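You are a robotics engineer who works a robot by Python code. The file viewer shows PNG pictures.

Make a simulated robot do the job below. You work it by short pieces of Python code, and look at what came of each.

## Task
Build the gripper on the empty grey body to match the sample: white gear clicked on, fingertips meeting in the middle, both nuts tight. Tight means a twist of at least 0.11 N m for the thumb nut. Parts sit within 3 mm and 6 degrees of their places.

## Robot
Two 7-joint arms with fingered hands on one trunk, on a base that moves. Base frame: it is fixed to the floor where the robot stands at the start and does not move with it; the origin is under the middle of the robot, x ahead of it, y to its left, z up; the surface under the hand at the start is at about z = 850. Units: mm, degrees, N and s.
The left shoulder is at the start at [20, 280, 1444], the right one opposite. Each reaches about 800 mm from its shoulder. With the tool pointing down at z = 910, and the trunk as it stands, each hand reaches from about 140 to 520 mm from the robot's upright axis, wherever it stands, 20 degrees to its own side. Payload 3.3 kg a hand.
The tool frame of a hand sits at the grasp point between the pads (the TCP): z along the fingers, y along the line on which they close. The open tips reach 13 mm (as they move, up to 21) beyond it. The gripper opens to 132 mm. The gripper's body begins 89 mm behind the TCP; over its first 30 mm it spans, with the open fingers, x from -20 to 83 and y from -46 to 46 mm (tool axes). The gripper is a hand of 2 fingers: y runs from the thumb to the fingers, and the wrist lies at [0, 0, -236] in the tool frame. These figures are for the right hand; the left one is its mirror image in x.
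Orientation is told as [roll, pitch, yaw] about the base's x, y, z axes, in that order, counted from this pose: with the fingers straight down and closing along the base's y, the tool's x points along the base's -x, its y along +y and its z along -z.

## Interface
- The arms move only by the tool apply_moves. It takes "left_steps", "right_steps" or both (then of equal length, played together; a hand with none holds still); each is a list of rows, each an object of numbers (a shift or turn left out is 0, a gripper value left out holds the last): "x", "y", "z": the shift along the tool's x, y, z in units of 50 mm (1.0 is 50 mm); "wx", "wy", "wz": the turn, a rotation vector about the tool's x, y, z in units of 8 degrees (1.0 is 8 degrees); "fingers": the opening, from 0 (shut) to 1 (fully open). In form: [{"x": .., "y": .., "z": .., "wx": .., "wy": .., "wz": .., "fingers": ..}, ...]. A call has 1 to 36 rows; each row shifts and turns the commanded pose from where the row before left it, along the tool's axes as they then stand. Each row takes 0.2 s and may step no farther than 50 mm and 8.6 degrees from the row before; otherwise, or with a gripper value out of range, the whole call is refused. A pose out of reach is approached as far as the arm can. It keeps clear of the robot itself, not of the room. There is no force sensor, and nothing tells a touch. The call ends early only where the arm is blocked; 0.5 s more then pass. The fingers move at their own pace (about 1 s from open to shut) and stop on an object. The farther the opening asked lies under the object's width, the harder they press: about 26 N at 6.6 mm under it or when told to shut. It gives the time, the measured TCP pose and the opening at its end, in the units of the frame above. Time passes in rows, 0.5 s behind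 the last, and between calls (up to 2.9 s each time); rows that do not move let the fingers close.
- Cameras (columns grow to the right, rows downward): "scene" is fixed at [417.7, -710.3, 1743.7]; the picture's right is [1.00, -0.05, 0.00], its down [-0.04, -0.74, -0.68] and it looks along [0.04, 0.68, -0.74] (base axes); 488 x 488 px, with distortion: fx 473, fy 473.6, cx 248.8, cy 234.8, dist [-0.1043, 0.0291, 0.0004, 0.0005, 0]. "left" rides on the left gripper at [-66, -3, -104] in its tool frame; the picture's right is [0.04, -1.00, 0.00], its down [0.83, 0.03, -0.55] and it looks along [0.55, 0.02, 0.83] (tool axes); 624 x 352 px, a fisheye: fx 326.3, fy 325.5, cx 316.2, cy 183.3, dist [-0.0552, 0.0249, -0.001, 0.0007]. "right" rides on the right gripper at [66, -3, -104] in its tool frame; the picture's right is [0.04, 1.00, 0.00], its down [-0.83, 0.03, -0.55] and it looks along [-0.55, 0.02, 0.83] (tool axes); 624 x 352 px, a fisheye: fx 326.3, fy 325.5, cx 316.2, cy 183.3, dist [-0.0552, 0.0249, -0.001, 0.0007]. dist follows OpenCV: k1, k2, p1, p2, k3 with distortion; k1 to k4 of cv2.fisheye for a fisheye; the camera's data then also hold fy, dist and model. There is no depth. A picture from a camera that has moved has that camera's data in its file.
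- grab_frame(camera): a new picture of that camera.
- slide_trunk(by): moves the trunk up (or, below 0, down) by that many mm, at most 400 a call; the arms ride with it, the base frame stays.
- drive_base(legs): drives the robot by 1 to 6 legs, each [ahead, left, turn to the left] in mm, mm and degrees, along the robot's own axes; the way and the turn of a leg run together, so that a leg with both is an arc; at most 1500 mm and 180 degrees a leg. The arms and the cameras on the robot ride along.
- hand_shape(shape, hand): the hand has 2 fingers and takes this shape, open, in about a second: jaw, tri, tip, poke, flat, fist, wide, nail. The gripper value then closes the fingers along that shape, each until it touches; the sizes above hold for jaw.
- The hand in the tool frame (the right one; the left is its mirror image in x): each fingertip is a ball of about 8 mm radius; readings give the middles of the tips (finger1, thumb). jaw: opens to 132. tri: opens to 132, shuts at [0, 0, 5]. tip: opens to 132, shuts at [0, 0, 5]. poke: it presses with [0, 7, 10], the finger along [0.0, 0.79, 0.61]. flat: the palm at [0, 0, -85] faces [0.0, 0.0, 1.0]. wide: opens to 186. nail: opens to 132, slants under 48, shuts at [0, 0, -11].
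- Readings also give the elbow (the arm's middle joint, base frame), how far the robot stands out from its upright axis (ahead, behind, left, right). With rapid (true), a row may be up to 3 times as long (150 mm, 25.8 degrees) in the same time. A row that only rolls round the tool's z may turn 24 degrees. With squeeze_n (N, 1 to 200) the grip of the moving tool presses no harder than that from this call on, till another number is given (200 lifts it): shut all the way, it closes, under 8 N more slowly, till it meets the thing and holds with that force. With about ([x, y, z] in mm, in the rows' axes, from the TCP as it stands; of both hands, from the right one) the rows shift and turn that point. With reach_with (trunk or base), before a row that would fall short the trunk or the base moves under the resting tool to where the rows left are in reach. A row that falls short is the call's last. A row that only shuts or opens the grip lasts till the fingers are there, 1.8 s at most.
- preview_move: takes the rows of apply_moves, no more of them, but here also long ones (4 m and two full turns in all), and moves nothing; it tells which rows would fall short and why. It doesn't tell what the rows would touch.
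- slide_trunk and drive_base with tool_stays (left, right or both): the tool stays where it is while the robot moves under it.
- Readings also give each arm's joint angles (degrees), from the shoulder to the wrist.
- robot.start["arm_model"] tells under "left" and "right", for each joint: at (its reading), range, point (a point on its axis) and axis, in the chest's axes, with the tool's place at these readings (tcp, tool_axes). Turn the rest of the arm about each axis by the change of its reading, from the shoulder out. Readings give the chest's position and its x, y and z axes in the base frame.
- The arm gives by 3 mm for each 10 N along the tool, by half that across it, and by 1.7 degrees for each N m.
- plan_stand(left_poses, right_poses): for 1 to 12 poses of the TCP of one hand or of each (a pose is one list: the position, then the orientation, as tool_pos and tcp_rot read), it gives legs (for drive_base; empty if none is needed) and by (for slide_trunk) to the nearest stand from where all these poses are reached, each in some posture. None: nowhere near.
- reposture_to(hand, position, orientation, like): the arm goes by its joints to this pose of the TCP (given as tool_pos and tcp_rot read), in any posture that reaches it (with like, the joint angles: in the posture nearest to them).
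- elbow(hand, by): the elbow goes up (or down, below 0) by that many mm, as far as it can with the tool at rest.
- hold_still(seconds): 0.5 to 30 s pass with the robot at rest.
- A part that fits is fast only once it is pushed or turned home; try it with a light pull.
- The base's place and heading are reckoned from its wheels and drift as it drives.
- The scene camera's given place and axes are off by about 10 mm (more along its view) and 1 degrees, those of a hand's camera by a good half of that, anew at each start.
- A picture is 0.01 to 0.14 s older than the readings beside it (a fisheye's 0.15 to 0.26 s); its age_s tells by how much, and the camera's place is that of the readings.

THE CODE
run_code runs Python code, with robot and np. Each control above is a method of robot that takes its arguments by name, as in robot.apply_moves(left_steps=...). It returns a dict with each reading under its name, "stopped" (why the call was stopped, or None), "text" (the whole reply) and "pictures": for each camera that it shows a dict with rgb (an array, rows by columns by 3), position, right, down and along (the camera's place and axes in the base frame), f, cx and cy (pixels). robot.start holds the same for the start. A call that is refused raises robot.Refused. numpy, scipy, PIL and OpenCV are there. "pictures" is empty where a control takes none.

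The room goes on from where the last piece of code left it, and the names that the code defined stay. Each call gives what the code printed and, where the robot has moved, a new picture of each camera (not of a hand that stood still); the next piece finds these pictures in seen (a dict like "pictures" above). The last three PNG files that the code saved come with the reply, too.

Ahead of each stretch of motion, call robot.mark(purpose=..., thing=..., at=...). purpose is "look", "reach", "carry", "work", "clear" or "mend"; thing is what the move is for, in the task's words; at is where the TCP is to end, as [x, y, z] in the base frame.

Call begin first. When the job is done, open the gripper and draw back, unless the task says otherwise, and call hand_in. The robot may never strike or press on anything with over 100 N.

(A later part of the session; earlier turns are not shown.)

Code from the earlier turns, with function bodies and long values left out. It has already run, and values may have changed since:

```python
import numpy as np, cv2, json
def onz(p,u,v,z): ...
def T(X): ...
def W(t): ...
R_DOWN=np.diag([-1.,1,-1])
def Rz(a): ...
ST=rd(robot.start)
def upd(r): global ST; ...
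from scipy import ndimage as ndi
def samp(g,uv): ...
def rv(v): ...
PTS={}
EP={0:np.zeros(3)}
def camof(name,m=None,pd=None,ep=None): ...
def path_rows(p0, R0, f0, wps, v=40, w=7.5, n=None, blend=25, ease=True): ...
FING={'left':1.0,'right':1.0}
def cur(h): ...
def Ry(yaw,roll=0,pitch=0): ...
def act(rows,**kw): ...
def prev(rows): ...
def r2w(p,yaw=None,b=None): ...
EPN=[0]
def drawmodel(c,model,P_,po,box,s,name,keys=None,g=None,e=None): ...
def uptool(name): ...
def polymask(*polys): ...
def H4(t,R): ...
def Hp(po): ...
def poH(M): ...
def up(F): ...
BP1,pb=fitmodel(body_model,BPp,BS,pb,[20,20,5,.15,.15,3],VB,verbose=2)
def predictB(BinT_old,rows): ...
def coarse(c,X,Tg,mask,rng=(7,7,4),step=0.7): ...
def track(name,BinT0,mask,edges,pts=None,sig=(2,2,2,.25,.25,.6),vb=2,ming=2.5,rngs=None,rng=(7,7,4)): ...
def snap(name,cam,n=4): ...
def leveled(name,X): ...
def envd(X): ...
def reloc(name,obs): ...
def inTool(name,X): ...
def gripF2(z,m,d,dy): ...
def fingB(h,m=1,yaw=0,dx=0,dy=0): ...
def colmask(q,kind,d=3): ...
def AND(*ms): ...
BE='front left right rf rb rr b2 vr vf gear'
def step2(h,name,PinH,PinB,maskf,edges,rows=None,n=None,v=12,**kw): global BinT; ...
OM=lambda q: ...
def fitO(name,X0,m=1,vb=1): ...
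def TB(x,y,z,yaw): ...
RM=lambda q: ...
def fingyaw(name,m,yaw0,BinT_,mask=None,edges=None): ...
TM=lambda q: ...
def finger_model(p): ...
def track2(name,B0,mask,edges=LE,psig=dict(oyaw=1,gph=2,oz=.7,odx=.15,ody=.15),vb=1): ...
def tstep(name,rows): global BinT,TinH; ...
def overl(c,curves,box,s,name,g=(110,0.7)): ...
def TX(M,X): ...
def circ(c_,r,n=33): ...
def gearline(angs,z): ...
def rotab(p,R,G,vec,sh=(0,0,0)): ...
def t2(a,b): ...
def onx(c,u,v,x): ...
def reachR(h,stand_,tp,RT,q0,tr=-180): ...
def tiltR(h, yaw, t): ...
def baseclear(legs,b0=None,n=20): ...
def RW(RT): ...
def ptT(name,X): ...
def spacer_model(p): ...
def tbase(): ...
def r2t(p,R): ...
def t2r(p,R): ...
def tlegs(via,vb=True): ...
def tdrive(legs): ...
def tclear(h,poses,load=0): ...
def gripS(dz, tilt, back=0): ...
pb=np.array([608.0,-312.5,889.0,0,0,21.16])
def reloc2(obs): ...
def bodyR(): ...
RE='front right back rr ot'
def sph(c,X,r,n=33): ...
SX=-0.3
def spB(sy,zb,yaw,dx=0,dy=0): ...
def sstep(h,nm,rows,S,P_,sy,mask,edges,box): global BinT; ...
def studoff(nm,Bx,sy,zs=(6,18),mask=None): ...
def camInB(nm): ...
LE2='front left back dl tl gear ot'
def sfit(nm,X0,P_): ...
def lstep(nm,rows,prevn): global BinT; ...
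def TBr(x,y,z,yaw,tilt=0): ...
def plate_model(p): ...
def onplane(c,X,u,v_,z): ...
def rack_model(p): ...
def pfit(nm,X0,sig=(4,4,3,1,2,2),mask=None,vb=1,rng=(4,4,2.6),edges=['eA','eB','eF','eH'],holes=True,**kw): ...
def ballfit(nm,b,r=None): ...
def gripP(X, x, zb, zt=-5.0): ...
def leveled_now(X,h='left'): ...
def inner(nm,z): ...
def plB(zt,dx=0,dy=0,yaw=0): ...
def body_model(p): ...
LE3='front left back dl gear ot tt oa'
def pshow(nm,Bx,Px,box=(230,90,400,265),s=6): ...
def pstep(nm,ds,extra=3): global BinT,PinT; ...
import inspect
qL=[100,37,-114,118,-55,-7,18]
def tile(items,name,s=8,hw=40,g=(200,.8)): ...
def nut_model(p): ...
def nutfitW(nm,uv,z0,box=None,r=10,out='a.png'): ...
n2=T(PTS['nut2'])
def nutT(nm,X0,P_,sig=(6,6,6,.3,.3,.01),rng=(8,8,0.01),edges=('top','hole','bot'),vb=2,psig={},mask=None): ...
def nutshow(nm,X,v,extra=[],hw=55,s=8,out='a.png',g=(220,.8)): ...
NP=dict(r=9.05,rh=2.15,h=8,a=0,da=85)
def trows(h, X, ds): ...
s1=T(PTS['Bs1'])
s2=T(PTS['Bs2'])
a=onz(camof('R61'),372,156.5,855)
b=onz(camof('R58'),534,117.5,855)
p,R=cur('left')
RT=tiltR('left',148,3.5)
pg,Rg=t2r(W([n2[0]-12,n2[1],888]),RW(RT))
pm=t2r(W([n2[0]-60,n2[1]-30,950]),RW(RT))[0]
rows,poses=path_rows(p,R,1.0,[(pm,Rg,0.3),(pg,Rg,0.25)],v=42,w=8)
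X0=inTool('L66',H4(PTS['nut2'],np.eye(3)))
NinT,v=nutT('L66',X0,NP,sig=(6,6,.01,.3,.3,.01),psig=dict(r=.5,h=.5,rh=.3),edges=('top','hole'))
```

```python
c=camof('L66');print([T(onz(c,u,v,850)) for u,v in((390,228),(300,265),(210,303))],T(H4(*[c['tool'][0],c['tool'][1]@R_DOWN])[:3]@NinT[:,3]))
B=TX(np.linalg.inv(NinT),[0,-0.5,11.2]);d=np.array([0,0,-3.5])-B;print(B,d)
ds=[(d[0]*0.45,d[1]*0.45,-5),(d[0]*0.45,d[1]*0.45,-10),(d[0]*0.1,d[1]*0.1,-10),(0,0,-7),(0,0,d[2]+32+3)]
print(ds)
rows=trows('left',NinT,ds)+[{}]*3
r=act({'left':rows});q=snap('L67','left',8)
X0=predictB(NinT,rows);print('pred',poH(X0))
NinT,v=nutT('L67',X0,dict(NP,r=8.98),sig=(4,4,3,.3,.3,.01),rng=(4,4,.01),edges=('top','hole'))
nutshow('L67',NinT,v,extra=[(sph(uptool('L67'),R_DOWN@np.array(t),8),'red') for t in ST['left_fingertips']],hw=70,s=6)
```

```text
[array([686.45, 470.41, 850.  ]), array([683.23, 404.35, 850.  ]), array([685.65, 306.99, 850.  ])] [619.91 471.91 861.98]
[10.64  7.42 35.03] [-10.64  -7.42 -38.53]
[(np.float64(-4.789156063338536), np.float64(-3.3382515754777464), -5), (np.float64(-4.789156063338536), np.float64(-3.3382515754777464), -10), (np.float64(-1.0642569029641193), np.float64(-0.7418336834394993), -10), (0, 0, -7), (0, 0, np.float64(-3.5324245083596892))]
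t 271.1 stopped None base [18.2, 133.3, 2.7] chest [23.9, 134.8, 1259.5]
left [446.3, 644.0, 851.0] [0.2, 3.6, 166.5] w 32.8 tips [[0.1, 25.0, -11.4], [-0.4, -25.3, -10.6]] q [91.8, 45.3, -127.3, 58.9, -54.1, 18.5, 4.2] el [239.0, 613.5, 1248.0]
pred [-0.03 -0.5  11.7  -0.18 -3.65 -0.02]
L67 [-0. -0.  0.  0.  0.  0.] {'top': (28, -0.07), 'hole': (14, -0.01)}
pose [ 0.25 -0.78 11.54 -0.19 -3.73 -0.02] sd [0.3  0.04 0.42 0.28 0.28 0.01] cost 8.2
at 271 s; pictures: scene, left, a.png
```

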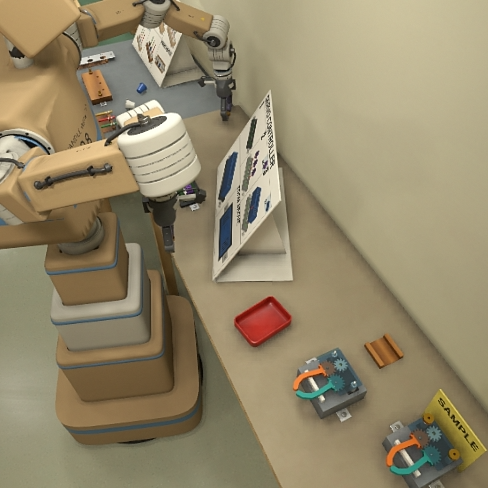

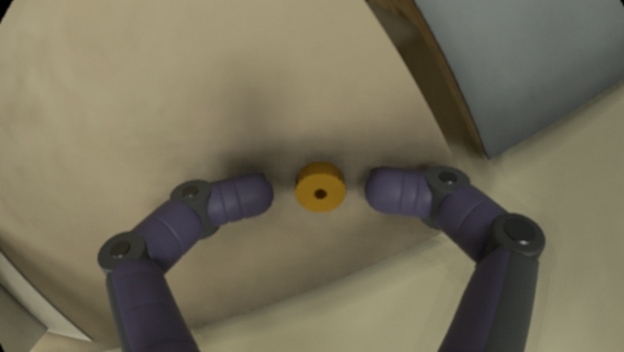

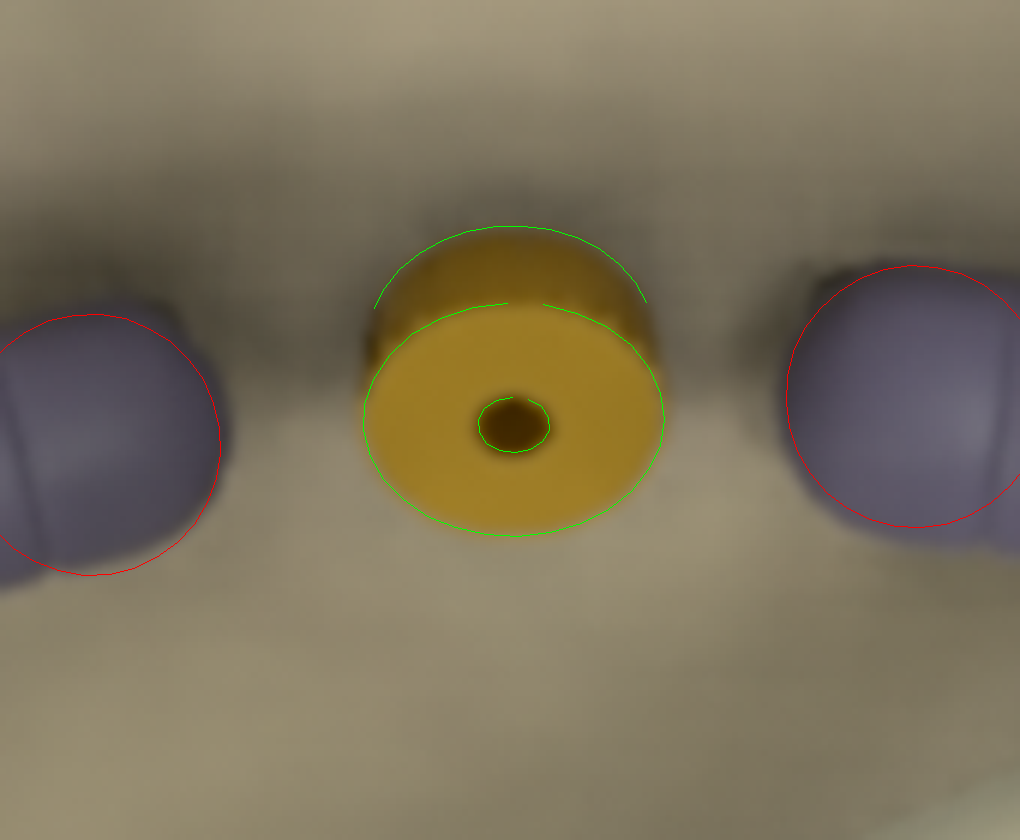

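```python
def goalrows(h,XinT,Xwant,n=2):
    # rows that bring the thing at XinT to Xwant in the flipped tool frame
    p,R=cur(h);G=H4(p,R@R_DOWN)@XinT@np.linalg.inv(Xwant)
    return path_rows(p,R,0,[(G[:3,3],G[:3,:3]@R_DOWN,None)],n=n,ease=False)[0]
Rw=rv([0,-1.7,0]);Xw=H4(np.array([0,-0.6,11.2])+Rw@[0,0,3.4],Rw)
rows=goalrows('left',NinT,Xw,3)+[{}]*3;print(rows[0])
r=act({'left':rows});q=snap('L68','left',8)
X0=predictB(NinT,rows);print('pred',poH(X0))
NinT,v=nutT('L68',X0,dict(NP,r=8.98),sig=(4,4,3,.3,.3,.01),rng=(4,4,.01),edges=('top','hole'))
nutshow('L68',NinT,v,extra=[(sph(uptool('L68'),R_DOWN@np.array(t),8),'red') for t in ST['left_fingertips']],hw=70,s=6)
```

```text
{'x': -0.0057786491153661345, 'y': -0.001518379553637874, 'z': 0.020350571997859307, 'wx': 0.007931306193418032, 'wy': -0.08437887678359997, 'wz': 0.0011991086695653502}
t 272.4 stopped None base [18.2, 133.3, 2.7] chest [23.9, 135.8, 1262.9]
left [444.1, 646.7, 849.1] [-0.3, 1.2, 166.7] w 32.9 tips [[0.5, 23.4, -10.8], [-0.4, -25.3, -10.6]] q [88.6, 42.7, -123.7, 53.2, -58.2, 18.5, 0.6] el [247.8, 605.7, 1236.8]
pred [-0.1 -0.6 14.6 -0.  -1.7  0. ]
L68 [ 0. -0.  0. -0.  0.  0.] {'top': (28, -0.1), 'hole': (14, 0.06)}
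pose [-0.7   0.39 14.12 -0.   -1.78 -0.  ] sd [0.31 0.04 0.42 0.28 0.28 0.01] cost 8.5
at 272 s; pictures: scene, a.png
```

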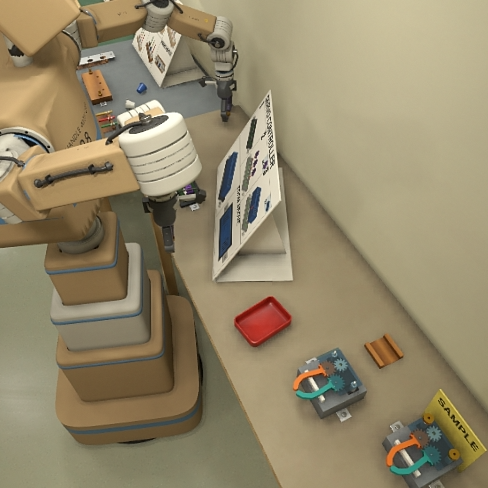

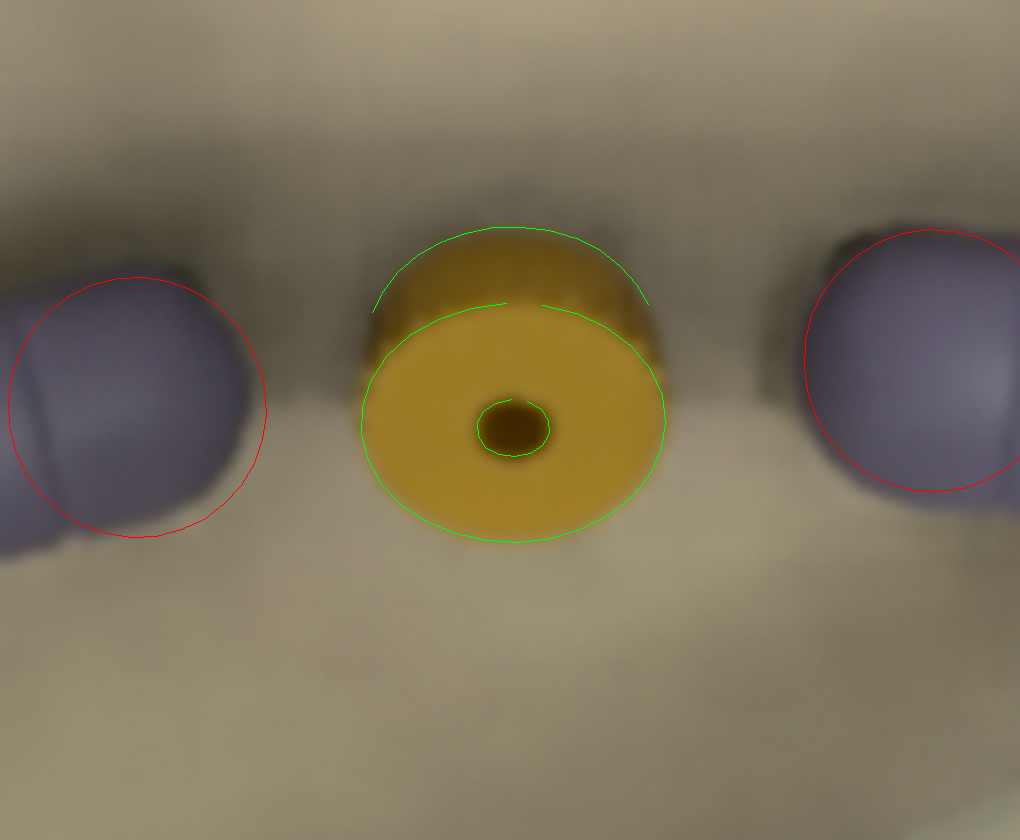

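```python
rows=trows('left',NinT,[(-0.6,0.7,-0.2)])+[{},{},{'fingers':0.0},{},{}]
r=act({'left':rows},squeeze_n=5);q=snap('L69','left',8)
X0=predictB(NinT,rows)
NinT,v=nutT('L69',X0,dict(NP,r=8.98),sig=(3,3,1,3,5,.01),rng=(3,3,.01),edges=('top','hole'))
nutshow('L69',NinT,v,extra=[(sph(uptool('L69'),R_DOWN@np.array(t),8),'red') for t in ST['left_fingertips']],hw=70,s=6)
```

```text
t 274.5 stopped None base [18.2, 133.3, 2.7] chest [24.0, 135.8, 1262.9]
left [444.5, 645.2, 847.7] [-0.3, 1.2, 166.7] w 13.5 tips [[-0.2, 13.0, -11.4], [-0.1, -16.5, -12.0]] q [88.6, 42.6, -123.7, 53.1, -58.2, 18.5, 0.7] el [247.8, 605.7, 1236.8]
L69 [-0. -0. -0.  0. -0.  0.] {'top': (20, -0.09), 'hole': (14, 0.01)}
pose [-0.72 -1.87 14.93 -0.27 -2.21 -0.  ] sd [0.56 0.05 0.74 0.9  0.9  0.01] cost 6.8
at 275 s; pictures: scene, left, a.png
```

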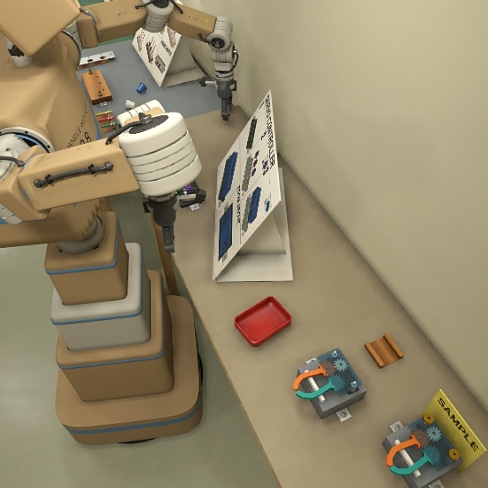

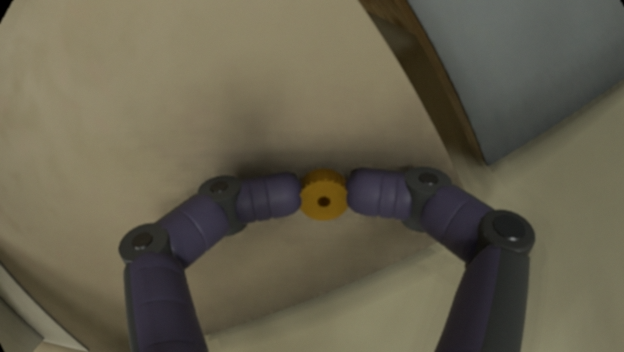

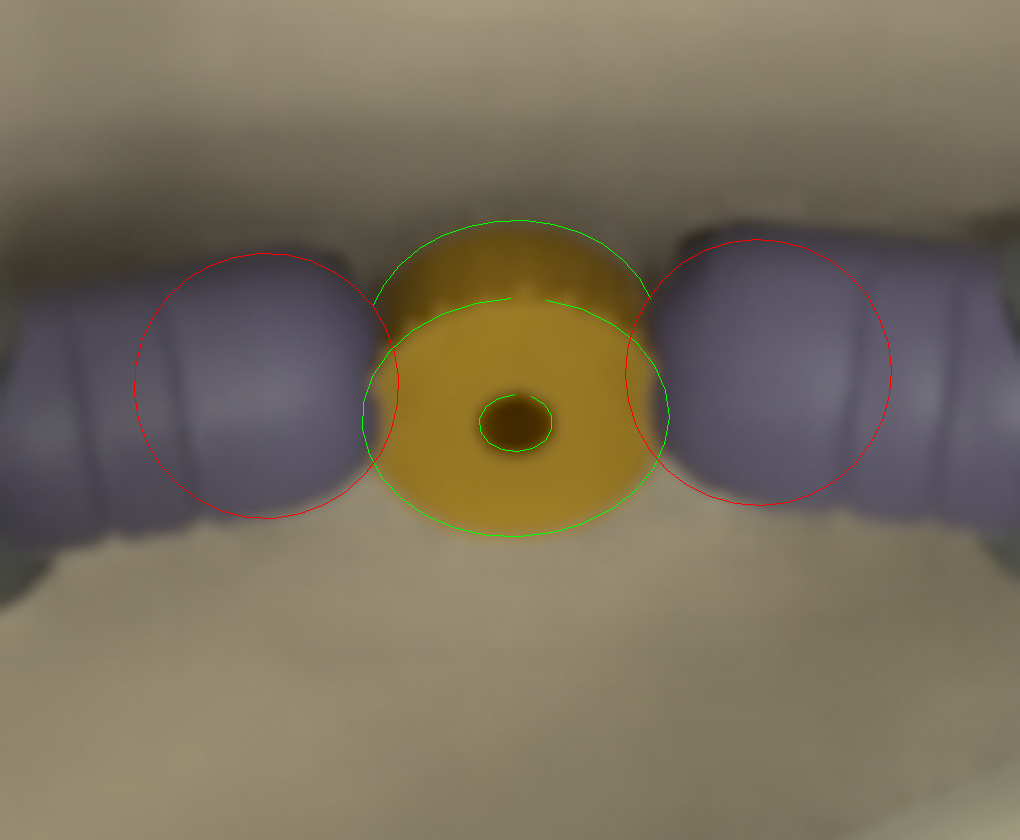

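```python
p,R=cur('left')
pc,Rc=r2w([258,170,985],200)
robot.mark(purpose='carry',thing='second thumb nut',at=[float(x) for x in pc])
rows=[{},{'z':-0.12},{'z':-0.2},{'z':-0.4}]
p1=p-R[:,2]*36
rows2,poses=path_rows(p1,R,0,[(p1+[0,0,62]+0.16*np.r_[(pc-p1)[:2],0],None,None),(pc,Rc,None)],v=40,w=7,ease=False)
rows2[-1]={k:v*0.6 for k,v in rows2[-1].items()};rows2.append({k:v*0.4/0.6 for k,v in rows2[-1].items()})
print(tclear('left',poses),len(rows2));prev({'left':rows+rows2})
r=act({'left':rows+rows2+[{}]},squeeze_n=10)
q=snap('L70','left',8)
NinT,v=nutT('L70',NinT,dict(NP,r=8.98),sig=(3,3,1,3,5,.01),rng=(3,3,.01),edges=('top','hole','bot'))
nutshow('L70',NinT,v,extra=[(sph(uptool('L70'),R_DOWN@np.array(t),8),'red') for t in ST['left_fingertips']],hw=70,s=6)
NL=NinT.copy()
legs=tlegs([(-75,-190,0),(42,-510,0)])
```

```text
{'poster': 95, 'wall': 25, 'bluebox': 81} 12
every row is in reach
left fingertips at the last pose, as now bent (base frame): [[273.0, 303.0, 997.0], [261.0, 331.0, 998.0]]
t 279.1 stopped None base [18.2, 133.3, 2.7] chest [23.0, 133.7, 1262.2]
left [269.7, 315.5, 987.4] [0.0, -0.2, -157.6] w 11.5 tips [[-0.2, 13.0, -11.4], [0.3, -16.7, -10.7]] q [111.2, 21.3, -105.5, 135.9, -70.9, 7.8, 133.2] el [285.5, 507.6, 1356.1]
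L70 [ 0.  0.  0.  0.  0. -0.] {'top': (17, 0.01), 'hole': (14, -0.01), 'bot': (12, -0.09)}
pose [-1.99 -1.7  13.08  0.03 -1.67  0.  ] sd [0.25 0.05 0.36 0.83 0.6  0.01] cost 9.5
[[-83.0, -329.0, 16.0], [117.0, -320.0, 0.0]] {'left': 102, 'right': 103} {'l1': 115, 'l2': 9, 'l3': 193}
at 279 s; pictures: scene, left, a.png
```

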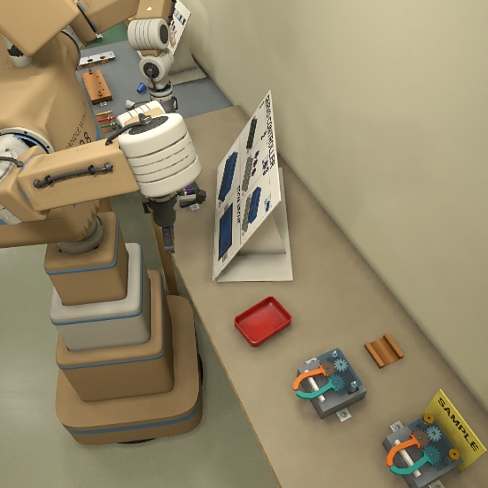

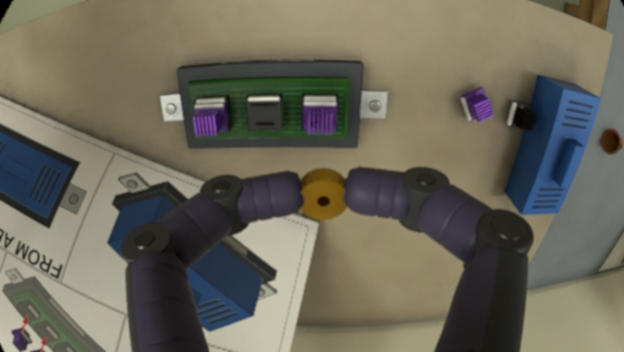

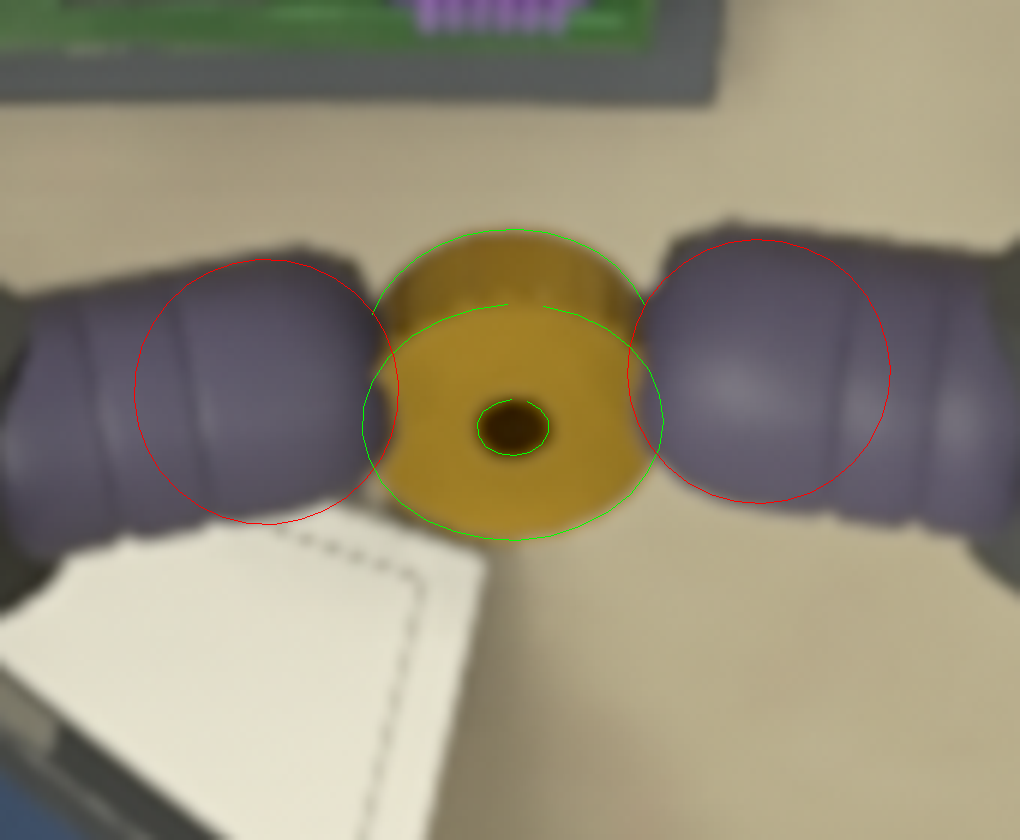

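```python
for st in[(25,-455,-3),(30,-465,-5),(35,-460,-5),(40,-450,-8),(45,-445,-8),(30,-475,0),(50,-435,-10)]:
    print(st,end=' ');tlegs([(-70,-190,-3),st])
    print('    R',reachR('right',st,[s2[0],s2[1],912],Ry(180),[98,-12,-120,80,-59,11,-105]),' L',reachR('left',st,[s1[0],s1[1],912],Ry(180),[100,0,-114,70,-55,10,77]))
```

```text
(25, -455, -3) [[-69.0, -330.0, 13.0], [109.0, -260.0, 0.0]] {'left': 95, 'right': 103} {'l1': 115, 'l2': 61, 'l3': 193}
    R (array([  99.,   -8., -123.,   65.,  -61.,   22., -107.]), 0.0, array([ 318., -690., 1292.]))  L (array([  94.,  -21., -121.,   46.,  -68.,   24.,   74.]), 3.1, array([ 317., -320., 1268.]))
(30, -465, -5) [[-69.0, -330.0, 13.0], [119.0, -267.0, -2.0]] {'left': 91, 'right': 103} {'l1': 115, 'l2': 48, 'l3': 193}
    R (array([  98.,  -13., -124.,   61.,  -61.,   24., -107.]), 0.0, array([ 311., -686., 1289.]))  L (array([  96.,  -15., -120.,   57.,  -66.,   22.,   80.]), 0.0, array([ 341., -313., 1280.]))
(35, -460, -5) [[-69.0, -330.0, 13.0], [124.0, -262.0, -2.0]] {'left': 86, 'right': 103} {'l1': 115, 'l2': 49, 'l3': 193}
    R (array([  98.,  -11., -123.,   64.,  -61.,   22., -107.]), 0.0, array([ 317., -690., 1291.]))  L (array([  96.,  -16., -120.,   58.,  -66.,   21.,   81.]), 0.0, array([ 344., -311., 1280.]))
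(40, -450, -8) [[-69.0, -330.0, 13.0], [134.0, -248.0, -5.0]] {'left': 77, 'right': 103} {'l1': 115, 'l2': 52, 'l3': 193}
    R (array([  99.,  -14., -124.,   62.,  -61.,   24., -109.]), 0.0, array([ 308., -682., 1290.]))  L (array([  96.,  -12., -117.,   63.,  -67.,   18.,   85.]), 0.0, array([ 364., -302., 1281.]))
(45, -445, -8) [[-69.0, -330.0, 13.0], [139.0, -243.0, -5.0]] {'left': 72, 'right': 103} {'l1': 115, 'l2': 54, 'l3': 193}
    R (array([  99.,  -12., -123.,   65.,  -61.,   22., -108.]), 0.0, array([ 314., -686., 1292.]))  L (array([  96.,  -13., -117.,   63.,  -67.,   18.,   86.]), 0.0, array([ 368., -301., 1281.]))
(30, -475, 0) [[-69.0, -330.0, 13.0], [107.0, -282.0, 3.0]] {'left': 101, 'right': 103} {'l1': 115, 'l2': 45, 'l3': 193}
    R (array([  99.,   -6., -121.,   69.,  -62.,   19., -102.]), 0.0, array([ 337., -703., 1293.]))  L (array([  93.,  -21., -118.,   46.,  -70.,   22.,   71.]), 2.0, array([ 314., -326., 1266.]))
(50, -435, -10) [[-69.0, -330.0, 13.0], [147.0, -230.0, -7.0]] {'left': 64, 'right': 103} {'l1': 115, 'l2': 58, 'l3': 193}
    R (array([  99.,  -12., -123.,   65.,  -61.,   22., -109.]), 0.0, array([ 310., -682., 1293.]))  L (array([  96.,  -11., -116.,   66.,  -67.,   16.,   89.]), 0.0, array([ 381., -296., 1282.]))
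at 279 s; pictures: none, as the robot has not moved
```

```python
legs=tlegs([(-70,-190,-3),(46,-442,-9)])
robot.mark(purpose='carry',thing='thumb nuts',at=[620.8,-345.6,925.0])
r=tdrive(legs);print(T(np.r_[tbase()[:2],0]),tbase()[2]-21.4)
q=snap('L71','left',6);q=snap('R62','right',6)
for nm,f in(('L71','a.png'),('R62','b.png')):
    c=camof(nm);overl(c,[(sph(c,PTS[k],3),'lime') for k in PTS if k[0]=='B' and (PTS[k]-c['position'])@np.array(c['along'])>0],(0,0,624,352),2,f,g=(230,.85))
```

```text
[[-69.0, -330.0, 13.0], [142.0, -239.0, -6.0]] {'left': 70, 'right': 103} {'l1': 115, 'l2': 55, 'l3': 193}
t 283.1 stopped None base [185.6, -414.7, 8.9] chest [191.7, -412.5, 1263.3]
left [415.9, -202.5, 987.1] [0.1, -0.2, -150.8] w 11.5 tips [[-0.2, 13.0, -11.4], [0.3, -16.7, -10.7]] q [111.2, 21.5, -105.5, 136.1, -70.9, 7.7, 133.3] el [412.5, -10.9, 1357.8]
right [468.2, -554.1, 986.0] [-0.2, 0.1, -170.4] w 11.2 tips [[-0.8, 11.6, -10.4], [-0.6, -15.9, -11.1]] q [114.8, 23.2, -110.6, 139.0, -66.4, 6.5, -67.1] el [519.4, -732.4, 1366.8]
[  36.21 -449.54    0.  ] -9.710033837317283
at 283 s; pictures: scene, right, left, a.png, b.png
```

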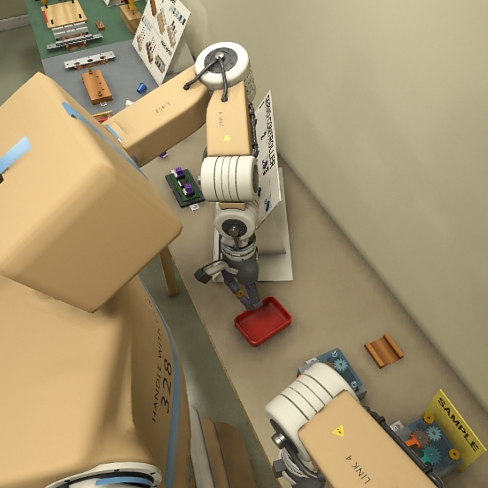

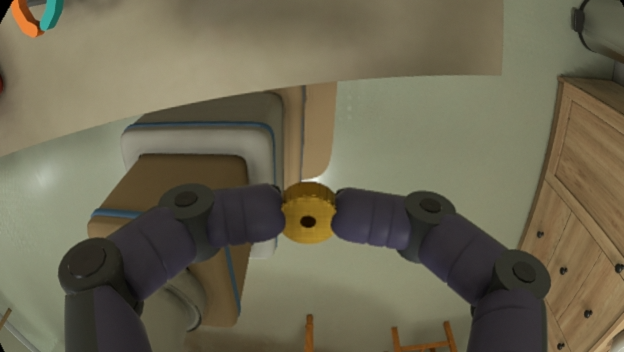

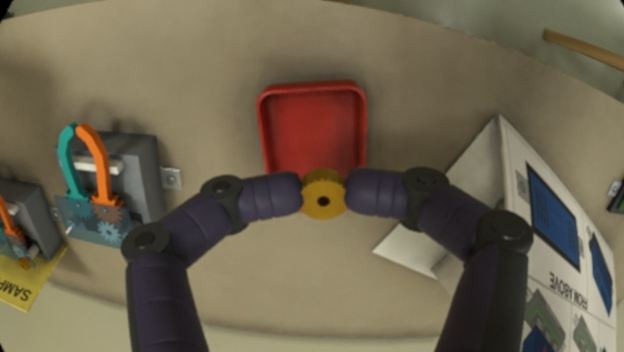

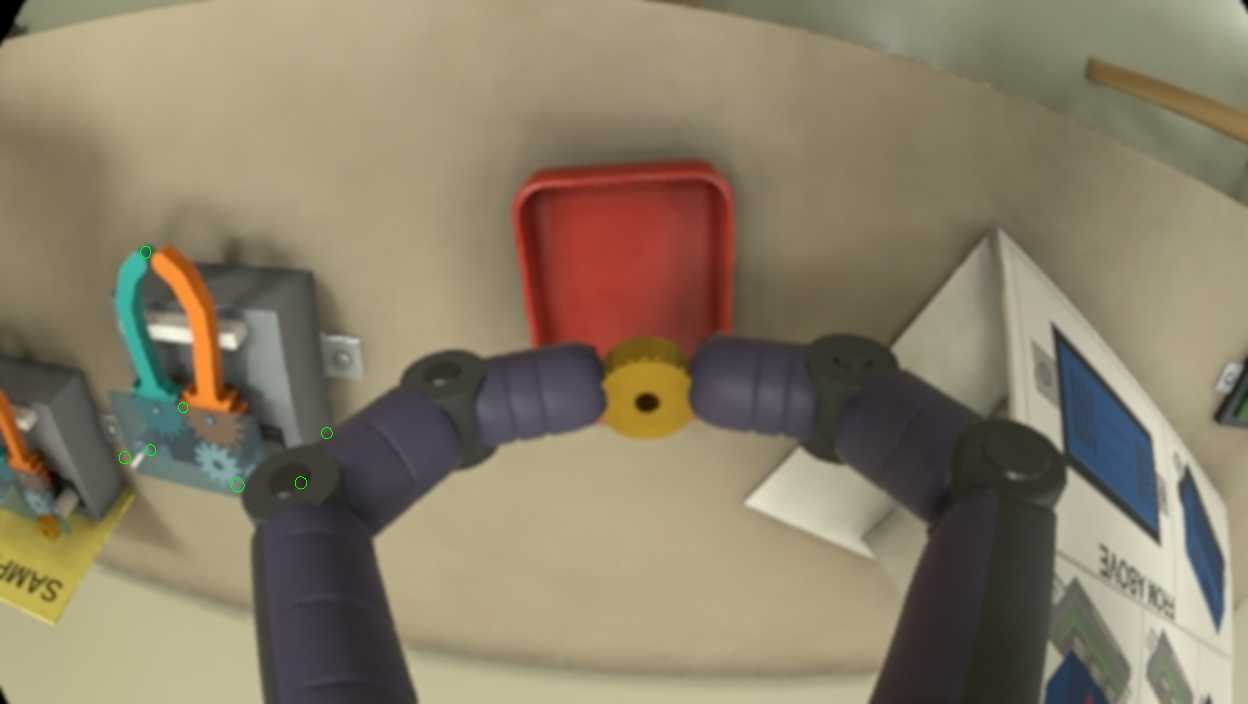

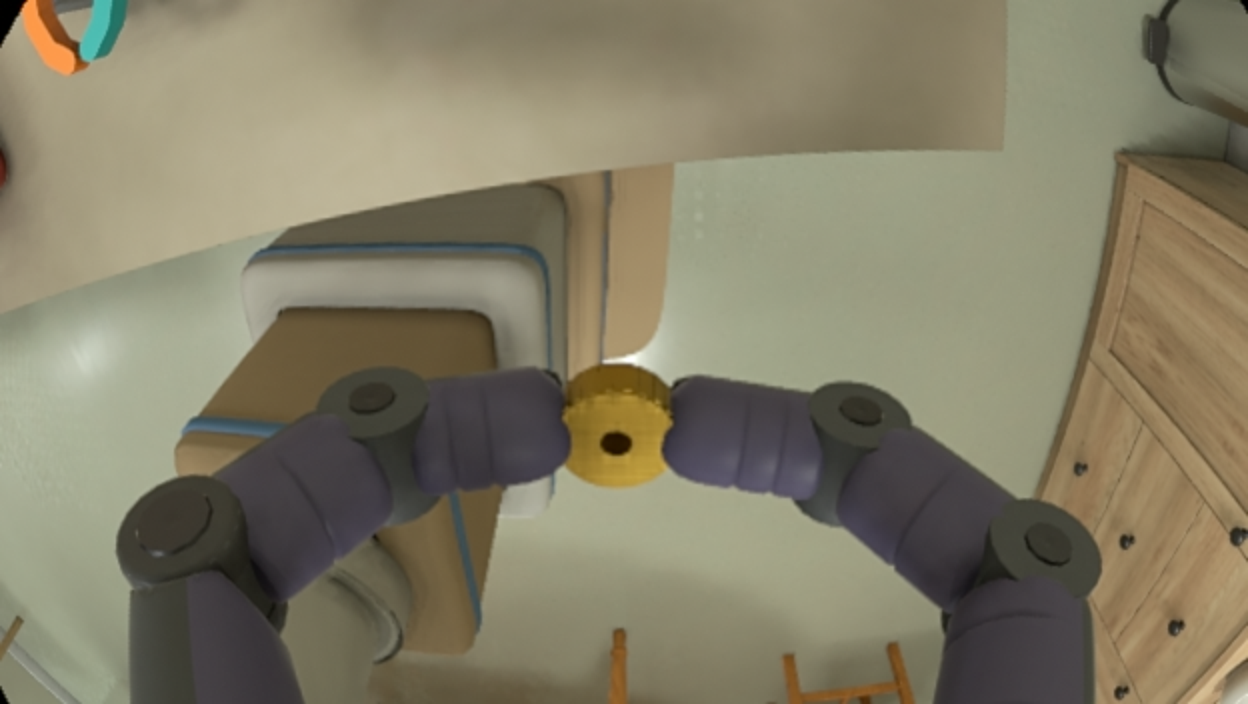

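```python
pts,cu=body_model(BP1);print({k:np.round(v,1) for k,v in pts.items()},list(cu),LE3,LE2,RE,BE)
for k,v in pts.items(): PTS['B'+k]=TX(Hp(pb),v)
tile([('L71',(137,155)),('L71',(155,136)),('L71',(66,232)),('L71',(105,211))],'a.png',s=12,hw=14,g=(180,.8))
```

```text
{'cfl': array([-72.9,  49.7,   0. ]), 'cfr': array([-72.9, -49.7,   0. ]), 'cbl': array([25.7, 49.7,  0. ]), 'cbr': array([ 25.7, -49.7,   0. ]), 'dfl': array([-72.9,  49.7, -39.2]), 'dfr': array([-72.9, -49.7, -39.2]), 'dbl': array([ 25.7,  49.7, -39.2]), 'dbr': array([ 25.7, -49.7, -39.2]), 'pfl': array([-14.4,  28.4,   0. ]), 'pfr': array([-14.4, -28.4,   0. ]), 'pbl': array([14.4, 28.4,  0. ]), 'pbr': array([ 14.4, -28.4,   0. ]), 's1': array([ 0. , 35.5, 34.2]), 's2': array([  0. , -35.5,  34.2]), 's1b': array([ 0. , 35.5,  0. ]), 's2b': array([  0. , -35.5,   0. ]), 'p1': array([-28.2,  16.1,  22.3]), 'p2': array([-28.2, -16.1,  22.3]), 'b1': array([-28.2,  16.1,  11.4]), 'b2': array([-28.2, -16.1,  11.4]), 'rfl': array([-68. ,  33.8,  11.8]), 'rfr': array([-68. , -33.8,  11.8]), 'rbl': array([-61.2,  33.8,  11.8]), 'rbr': array([-61.2, -33.8,  11.8]), 'sh': array([-0.3, 12.1, 17.8]), 'shb': array([-0.3, 12.1, 11.3]), 'vfl': array([-13.9,  27.9,  10.5]), 'vfr': array([-14.1, -27.1,  10.5]), 'vbl': array([13.5, 27.8, 10.5]), 'vbr': array([ 13.3, -27.2,  10.5]), 'tfl': array([-12.1,  42. ,   3. ]), 'tbl': array([11.8, 41.9,  3. ]), 'tfr': array([-12.3, -41.2,   3. ]), 'tbr': array([ 11.5, -41.3,   3. ]), 'g': array([-0.4, 11.7, 20.2])} ['front', 'back', 'left', 'right', 'pf', 'pb', 'pl', 'pr', 'rf', 'rb', 'rl', 'rr', 'b1', 'b2', 'dl', 'df', 'dr', 'db', 'vfl', 'vfr', 'vbl', 'vbr', 'vb', 'vf', 'vr', 'vl', 'tl', 'tr', 'gear', 'tfe', 'tfe2', 'ot', 'oa', 'ob', 'otip', 'tt'] front left back dl gear ot tt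 oa front left back dl tl gear ot front right back rr ot front left right rf rb rr b2 vr vf gear
at 283 s; pictures: a.png
```

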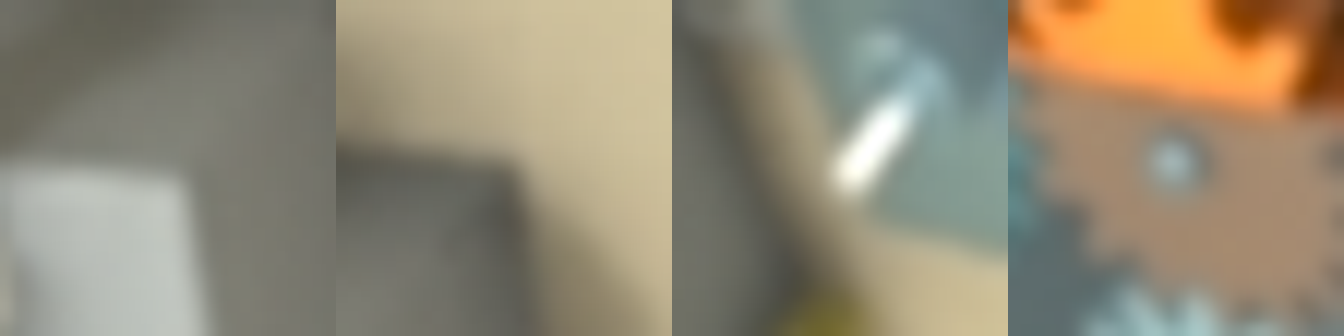

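```python
reloc2({'L71':{'Bcfl':(138.1,155.0),'Bdfl':(156.0,134.9),'Bs2':(66,233),'Bp1':(104.6,210)}})
stT=(*T(np.r_[tbase()[:2],0])[:2],tbase()[2]-21.4);print(stT)
qLc=ST['left_joint angles']
for yaw in(200,230,250,260,270):
    print(yaw,reachR('left',stT,[s1[0],s1[1],925],Ry(yaw),[96,-11,-116,66,-67,16,yaw-91]))
print(robot.start['arm_model']['left']['range'] if 'range' in robot.start['arm_model']['left'] else robot.start['arm_model']['left'])
```

```text
before [12.14  9.37  2.79] drift [11.01  5.09  2.48] res [-0.33  0.41  0.6  -0.55  0.11  0.02 -0.39  0.17 -0.11]
(np.float64(33.60036310562151), np.float64(-453.1130844752684), np.float64(-10.022184933484805))
200 (array([  98.,   -8., -116.,   67.,  -68.,   18.,  107.]), 0.0, array([ 371., -299., 1292.]))
230 (array([  98.,   -8., -116.,   67.,  -68.,   18.,  137.]), 0.0, array([ 371., -299., 1292.]))
250 (array([  98.,   -8., -116.,   67.,  -68.,   18.,  157.]), 0.0, array([ 371., -299., 1292.]))
260 (array([  98.,   -8., -116.,   67.,  -68.,   18.,  167.]), 0.0, array([ 371., -299., 1292.]))
270 (array([  92.,   -7., -105.,   62.,  -77.,    9.,  170.]), 0.0, array([ 373., -295., 1269.]))
[[-66.0, 170.0], [-23.0, 147.0], [-147.0, 147.0], [2.0, 144.0], [-84.0, 84.0], [-115.0, 115.0], [-172.0, 172.0]]
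at 283 s; pictures: none, as the robot has not moved
```

```python
p,R=cur('left')
pg,Rg=t2r(W([s1[0],s1[1],934.5]),RW(Ry(254)))
pm=pg+[0,0,32]+0.2*np.r_[(p-pg)[:2],0]
rows,poses=path_rows(p,R,0,[(pm,Rg,None),(pg,Rg,None)],v=34,w=7.5)
print(len(rows),tclear('left',poses));ok=prev({'left':rows})
robot.mark(purpose='carry',thing='thumb nut onto the left stud',at=[float(x) for x in pg-[0,0,16]])
r=act({'left':rows+[{}]*3})
q=snap('L72','left',10)
B0=inTool('L72',Hp(pb));print(poH(B0))
c=uptool('L72');cu=body_model(BP1)[1]
overl(c,[(TX(B0,cu[k][0]),'lime') for k in 'front left right back dr df gear ot tt oa ob rf rb'.split()],(0,0,624,352),2.4,'a.png',g=(230,.85))
```

```text
12 {'poster': 96}
every row is in reach
left fingertips at the last pose, as now bent (base frame): [[603.0, -302.0, 945.0], [573.0, -304.0, 945.0]]
t 286.2 stopped None base [185.2, -414.3, 9.0] chest [193.9, -414.0, 1263.6]
left [590.9, -303.9, 932.7] [0.0, 0.5, -87.3] w 11.8 tips [[-0.2, 13.0, -11.4], [0.2, -16.0, -10.5]] q [100.1, -9.0, -115.1, 68.1, -68.6, 17.9, 162.0] el [455.3, -159.0, 1299.9]
[ 32.9    8.16 -43.55  -0.42   0.18 105.99]
at 286 s; pictures: scene, left, a.png
```

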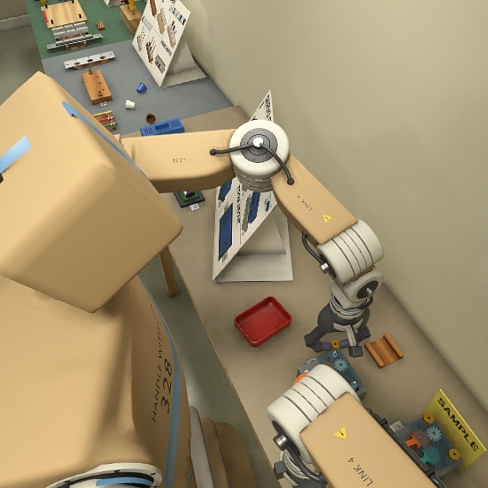

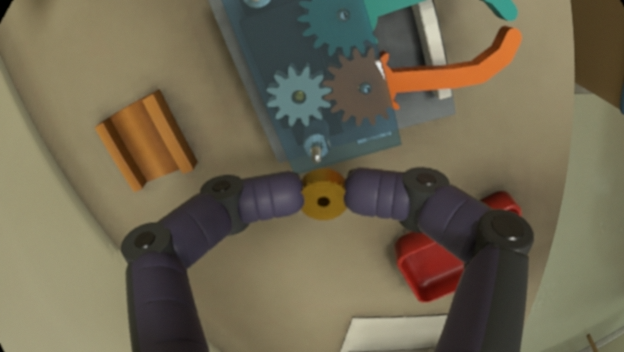

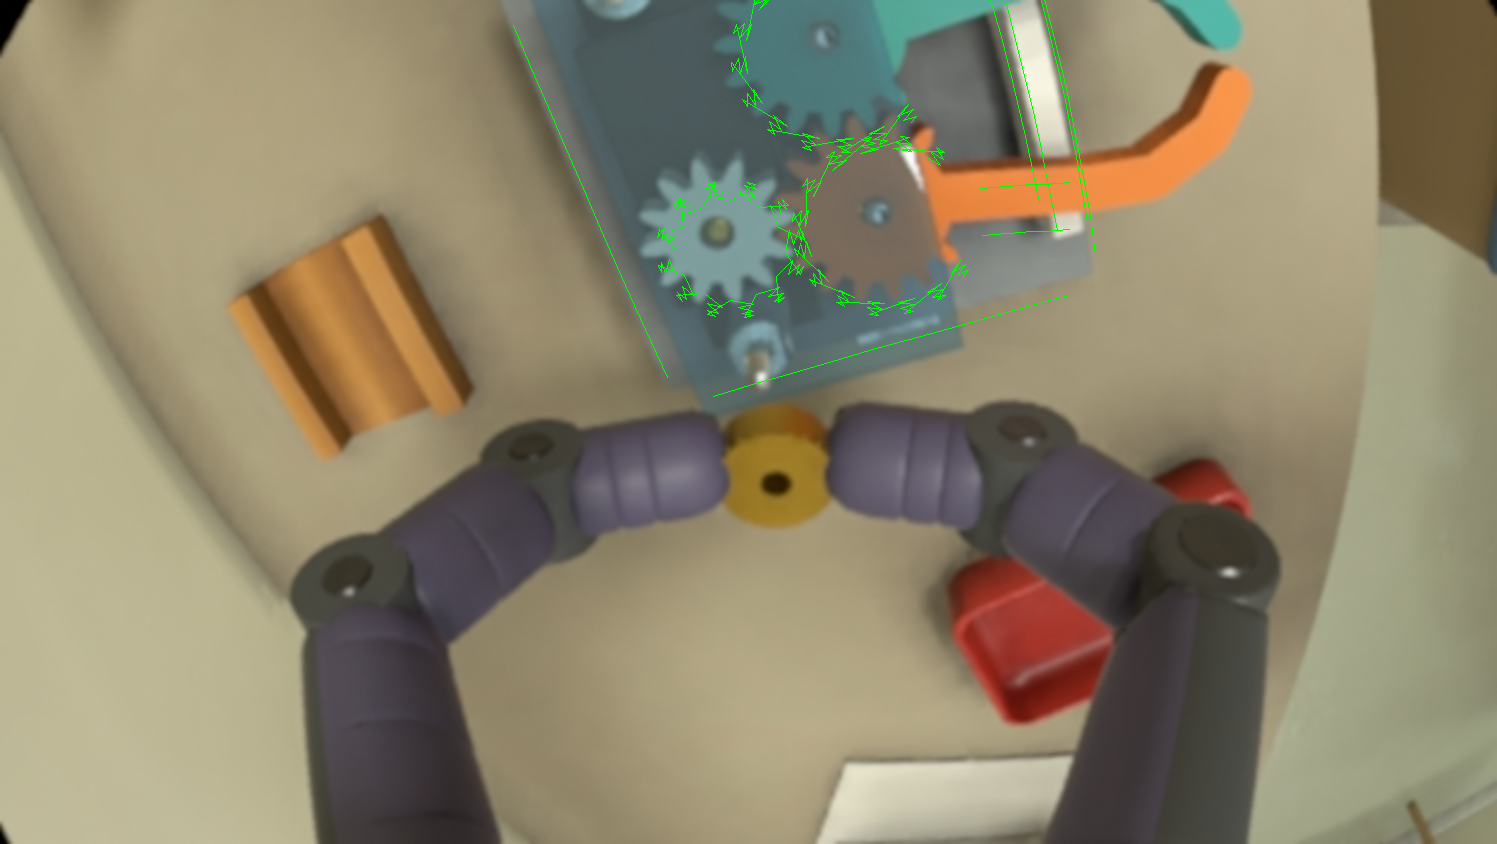

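```python
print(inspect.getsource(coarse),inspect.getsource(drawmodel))
def nonut(q,d=3):
    im=q['rgb'];m=(im[...,0]>im[...,2]*2.2)&(im[...,1]>im[...,2]*1.7)&(im[...,1]>im[...,0]*0.62);m=ndi.binary_opening(m,iterations=1);m=ndi.binary_dilation(m,iterations=d)
    return lambda e:samp(m.astype(float),e)<0.3
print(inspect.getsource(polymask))
BinT,vv=track('L72',B0,None,'front left back rf rb gear ot tt oa ob',pts={'g':(298.8,96),'p1':(365.5,88.5),'p2':(343.7,15),'cfl':(455.3,113.5)},vb=2,sig=(6,6,4,.25,.25,2))
def bshow(nm,Bx,E,box=(200,0,540,230),s=4,extra=[],out='a.png'):
    c=uptool(nm);cu=body_model(BP1)[1]
    overl(c,[(TX(Bx,cu[k][0]),'lime') for k in E.split()]+[(sph(c,TX(Bx,[SX,sy*BP1['sy'],33]),2),'red') for sy in(1,-1)]+extra,box,s,out,g=(230,.85))
bshow('L72',BinT,'front left back rf rb gear ot tt oa ob')
```

```text
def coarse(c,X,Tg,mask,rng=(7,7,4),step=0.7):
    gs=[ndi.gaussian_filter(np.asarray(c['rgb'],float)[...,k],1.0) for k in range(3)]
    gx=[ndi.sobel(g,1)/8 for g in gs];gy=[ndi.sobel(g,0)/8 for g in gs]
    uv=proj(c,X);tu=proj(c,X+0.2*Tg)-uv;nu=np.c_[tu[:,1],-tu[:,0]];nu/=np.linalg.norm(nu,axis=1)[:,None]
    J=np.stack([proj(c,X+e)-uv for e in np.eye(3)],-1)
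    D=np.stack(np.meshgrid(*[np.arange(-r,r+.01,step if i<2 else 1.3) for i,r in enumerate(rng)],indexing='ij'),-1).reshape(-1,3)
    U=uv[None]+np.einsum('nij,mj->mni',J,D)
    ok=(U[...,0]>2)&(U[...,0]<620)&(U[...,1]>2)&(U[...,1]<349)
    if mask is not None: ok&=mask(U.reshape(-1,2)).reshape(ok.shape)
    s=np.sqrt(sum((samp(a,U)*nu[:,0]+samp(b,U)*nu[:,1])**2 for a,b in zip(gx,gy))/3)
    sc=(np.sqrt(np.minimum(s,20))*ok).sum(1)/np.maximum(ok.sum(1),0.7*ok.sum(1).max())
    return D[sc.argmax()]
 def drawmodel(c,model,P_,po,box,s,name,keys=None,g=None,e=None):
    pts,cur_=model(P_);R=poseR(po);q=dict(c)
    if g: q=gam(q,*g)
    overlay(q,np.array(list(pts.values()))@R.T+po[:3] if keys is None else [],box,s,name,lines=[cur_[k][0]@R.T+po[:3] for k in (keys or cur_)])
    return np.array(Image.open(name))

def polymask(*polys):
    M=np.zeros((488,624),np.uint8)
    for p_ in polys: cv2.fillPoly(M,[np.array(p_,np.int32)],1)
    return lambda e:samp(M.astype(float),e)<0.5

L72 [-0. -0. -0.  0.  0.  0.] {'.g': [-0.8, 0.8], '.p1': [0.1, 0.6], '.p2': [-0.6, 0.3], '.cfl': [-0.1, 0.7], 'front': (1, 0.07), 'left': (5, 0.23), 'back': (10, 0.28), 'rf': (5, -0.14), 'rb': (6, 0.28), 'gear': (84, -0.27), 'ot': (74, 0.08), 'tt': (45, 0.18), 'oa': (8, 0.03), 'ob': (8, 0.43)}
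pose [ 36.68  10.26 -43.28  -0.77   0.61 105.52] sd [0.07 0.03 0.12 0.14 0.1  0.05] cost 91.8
at 286 s; pictures: a.png
```

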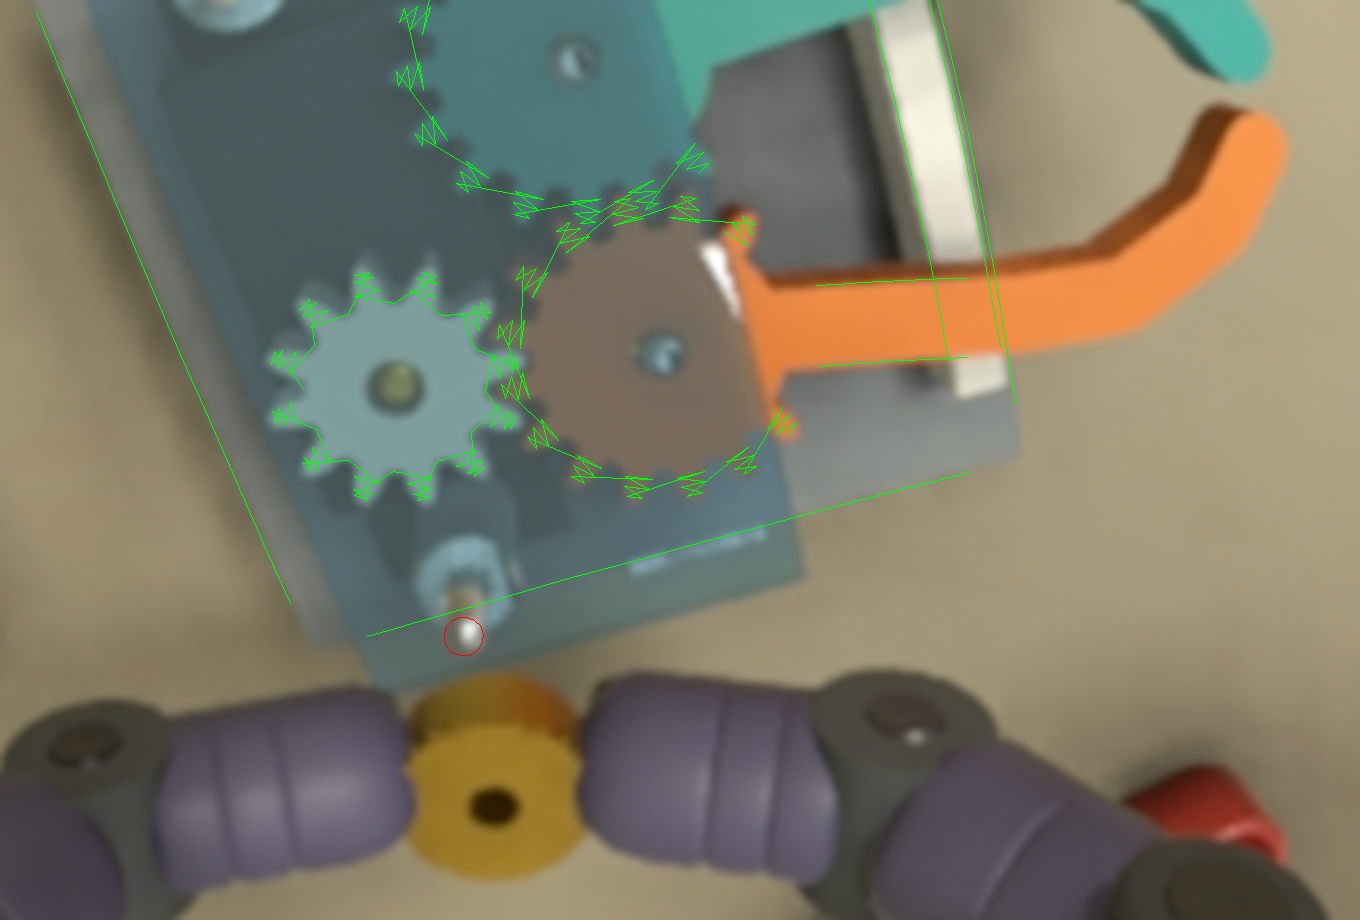

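```python
def nutheld(nm,X0,z=None,r=None,sz=0.3):
    X0=X0.copy();c=uptool(nm)
    if z is not None:
        d=X0[:3,3]-c['position'];X0[:3,3]=c['position']+d*(z-c['position'][2])/d[2]
    X,v=nutT(nm,X0,dict(NP,r=r or 9.0),sig=(2,2,sz,3,5,.01),rng=(2,2,.01),edges=('top','hole','bot'),psig=dict(r=.15,rh=.2),vb=1)
    return X,v
def nrep(nm,Bx,Nx,v,sy,hw=60,s=7):
    M=np.linalg.inv(Bx)@Nx;o=np.array([SX,sy*BP1['sy'],0])
    print('nut top - stud',TX(M,[0,0,0])-o,' bottom - stud',TX(M,[0,0,-12])-o,'axis',M[:3,2]*57.3,'TCP',TX(np.linalg.inv(Bx),[0,0,0])-o)
    c=uptool(nm)
    ex=[(sph(c,TX(Bx,o+[0,0,33]),2),'red'),(TX(Bx,circ(o+[0,0,22.4],5.8)),'yellow'),(TX(Bx,circ(o+[0,0,25.4],2.4)),'yellow')]
    nutshow(nm,Nx,v,extra=ex,hw=hw,s=s)
    return M
NL,v=nutheld('L72',NL,z=14.6)
M=nrep('L72',BinT,NL,v,1,hw=75,s=7)
```

```text
{'r': (8.83, 0.05), 'rh': (2.11, 0.05)}
pose [-1.1  -1.76 14.5   0.2  -1.87  0.  ] sd [0.22 0.05 0.29 0.76 0.57 0.01] cost 6.8
nut top - stud [-1.8   3.36 58.29]  bottom - stud [-1.74  3.13 46.29] axis [-0.31  1.08 57.29] TCP [-0.24  2.03 43.78]
at 286 s; pictures: a.png
```

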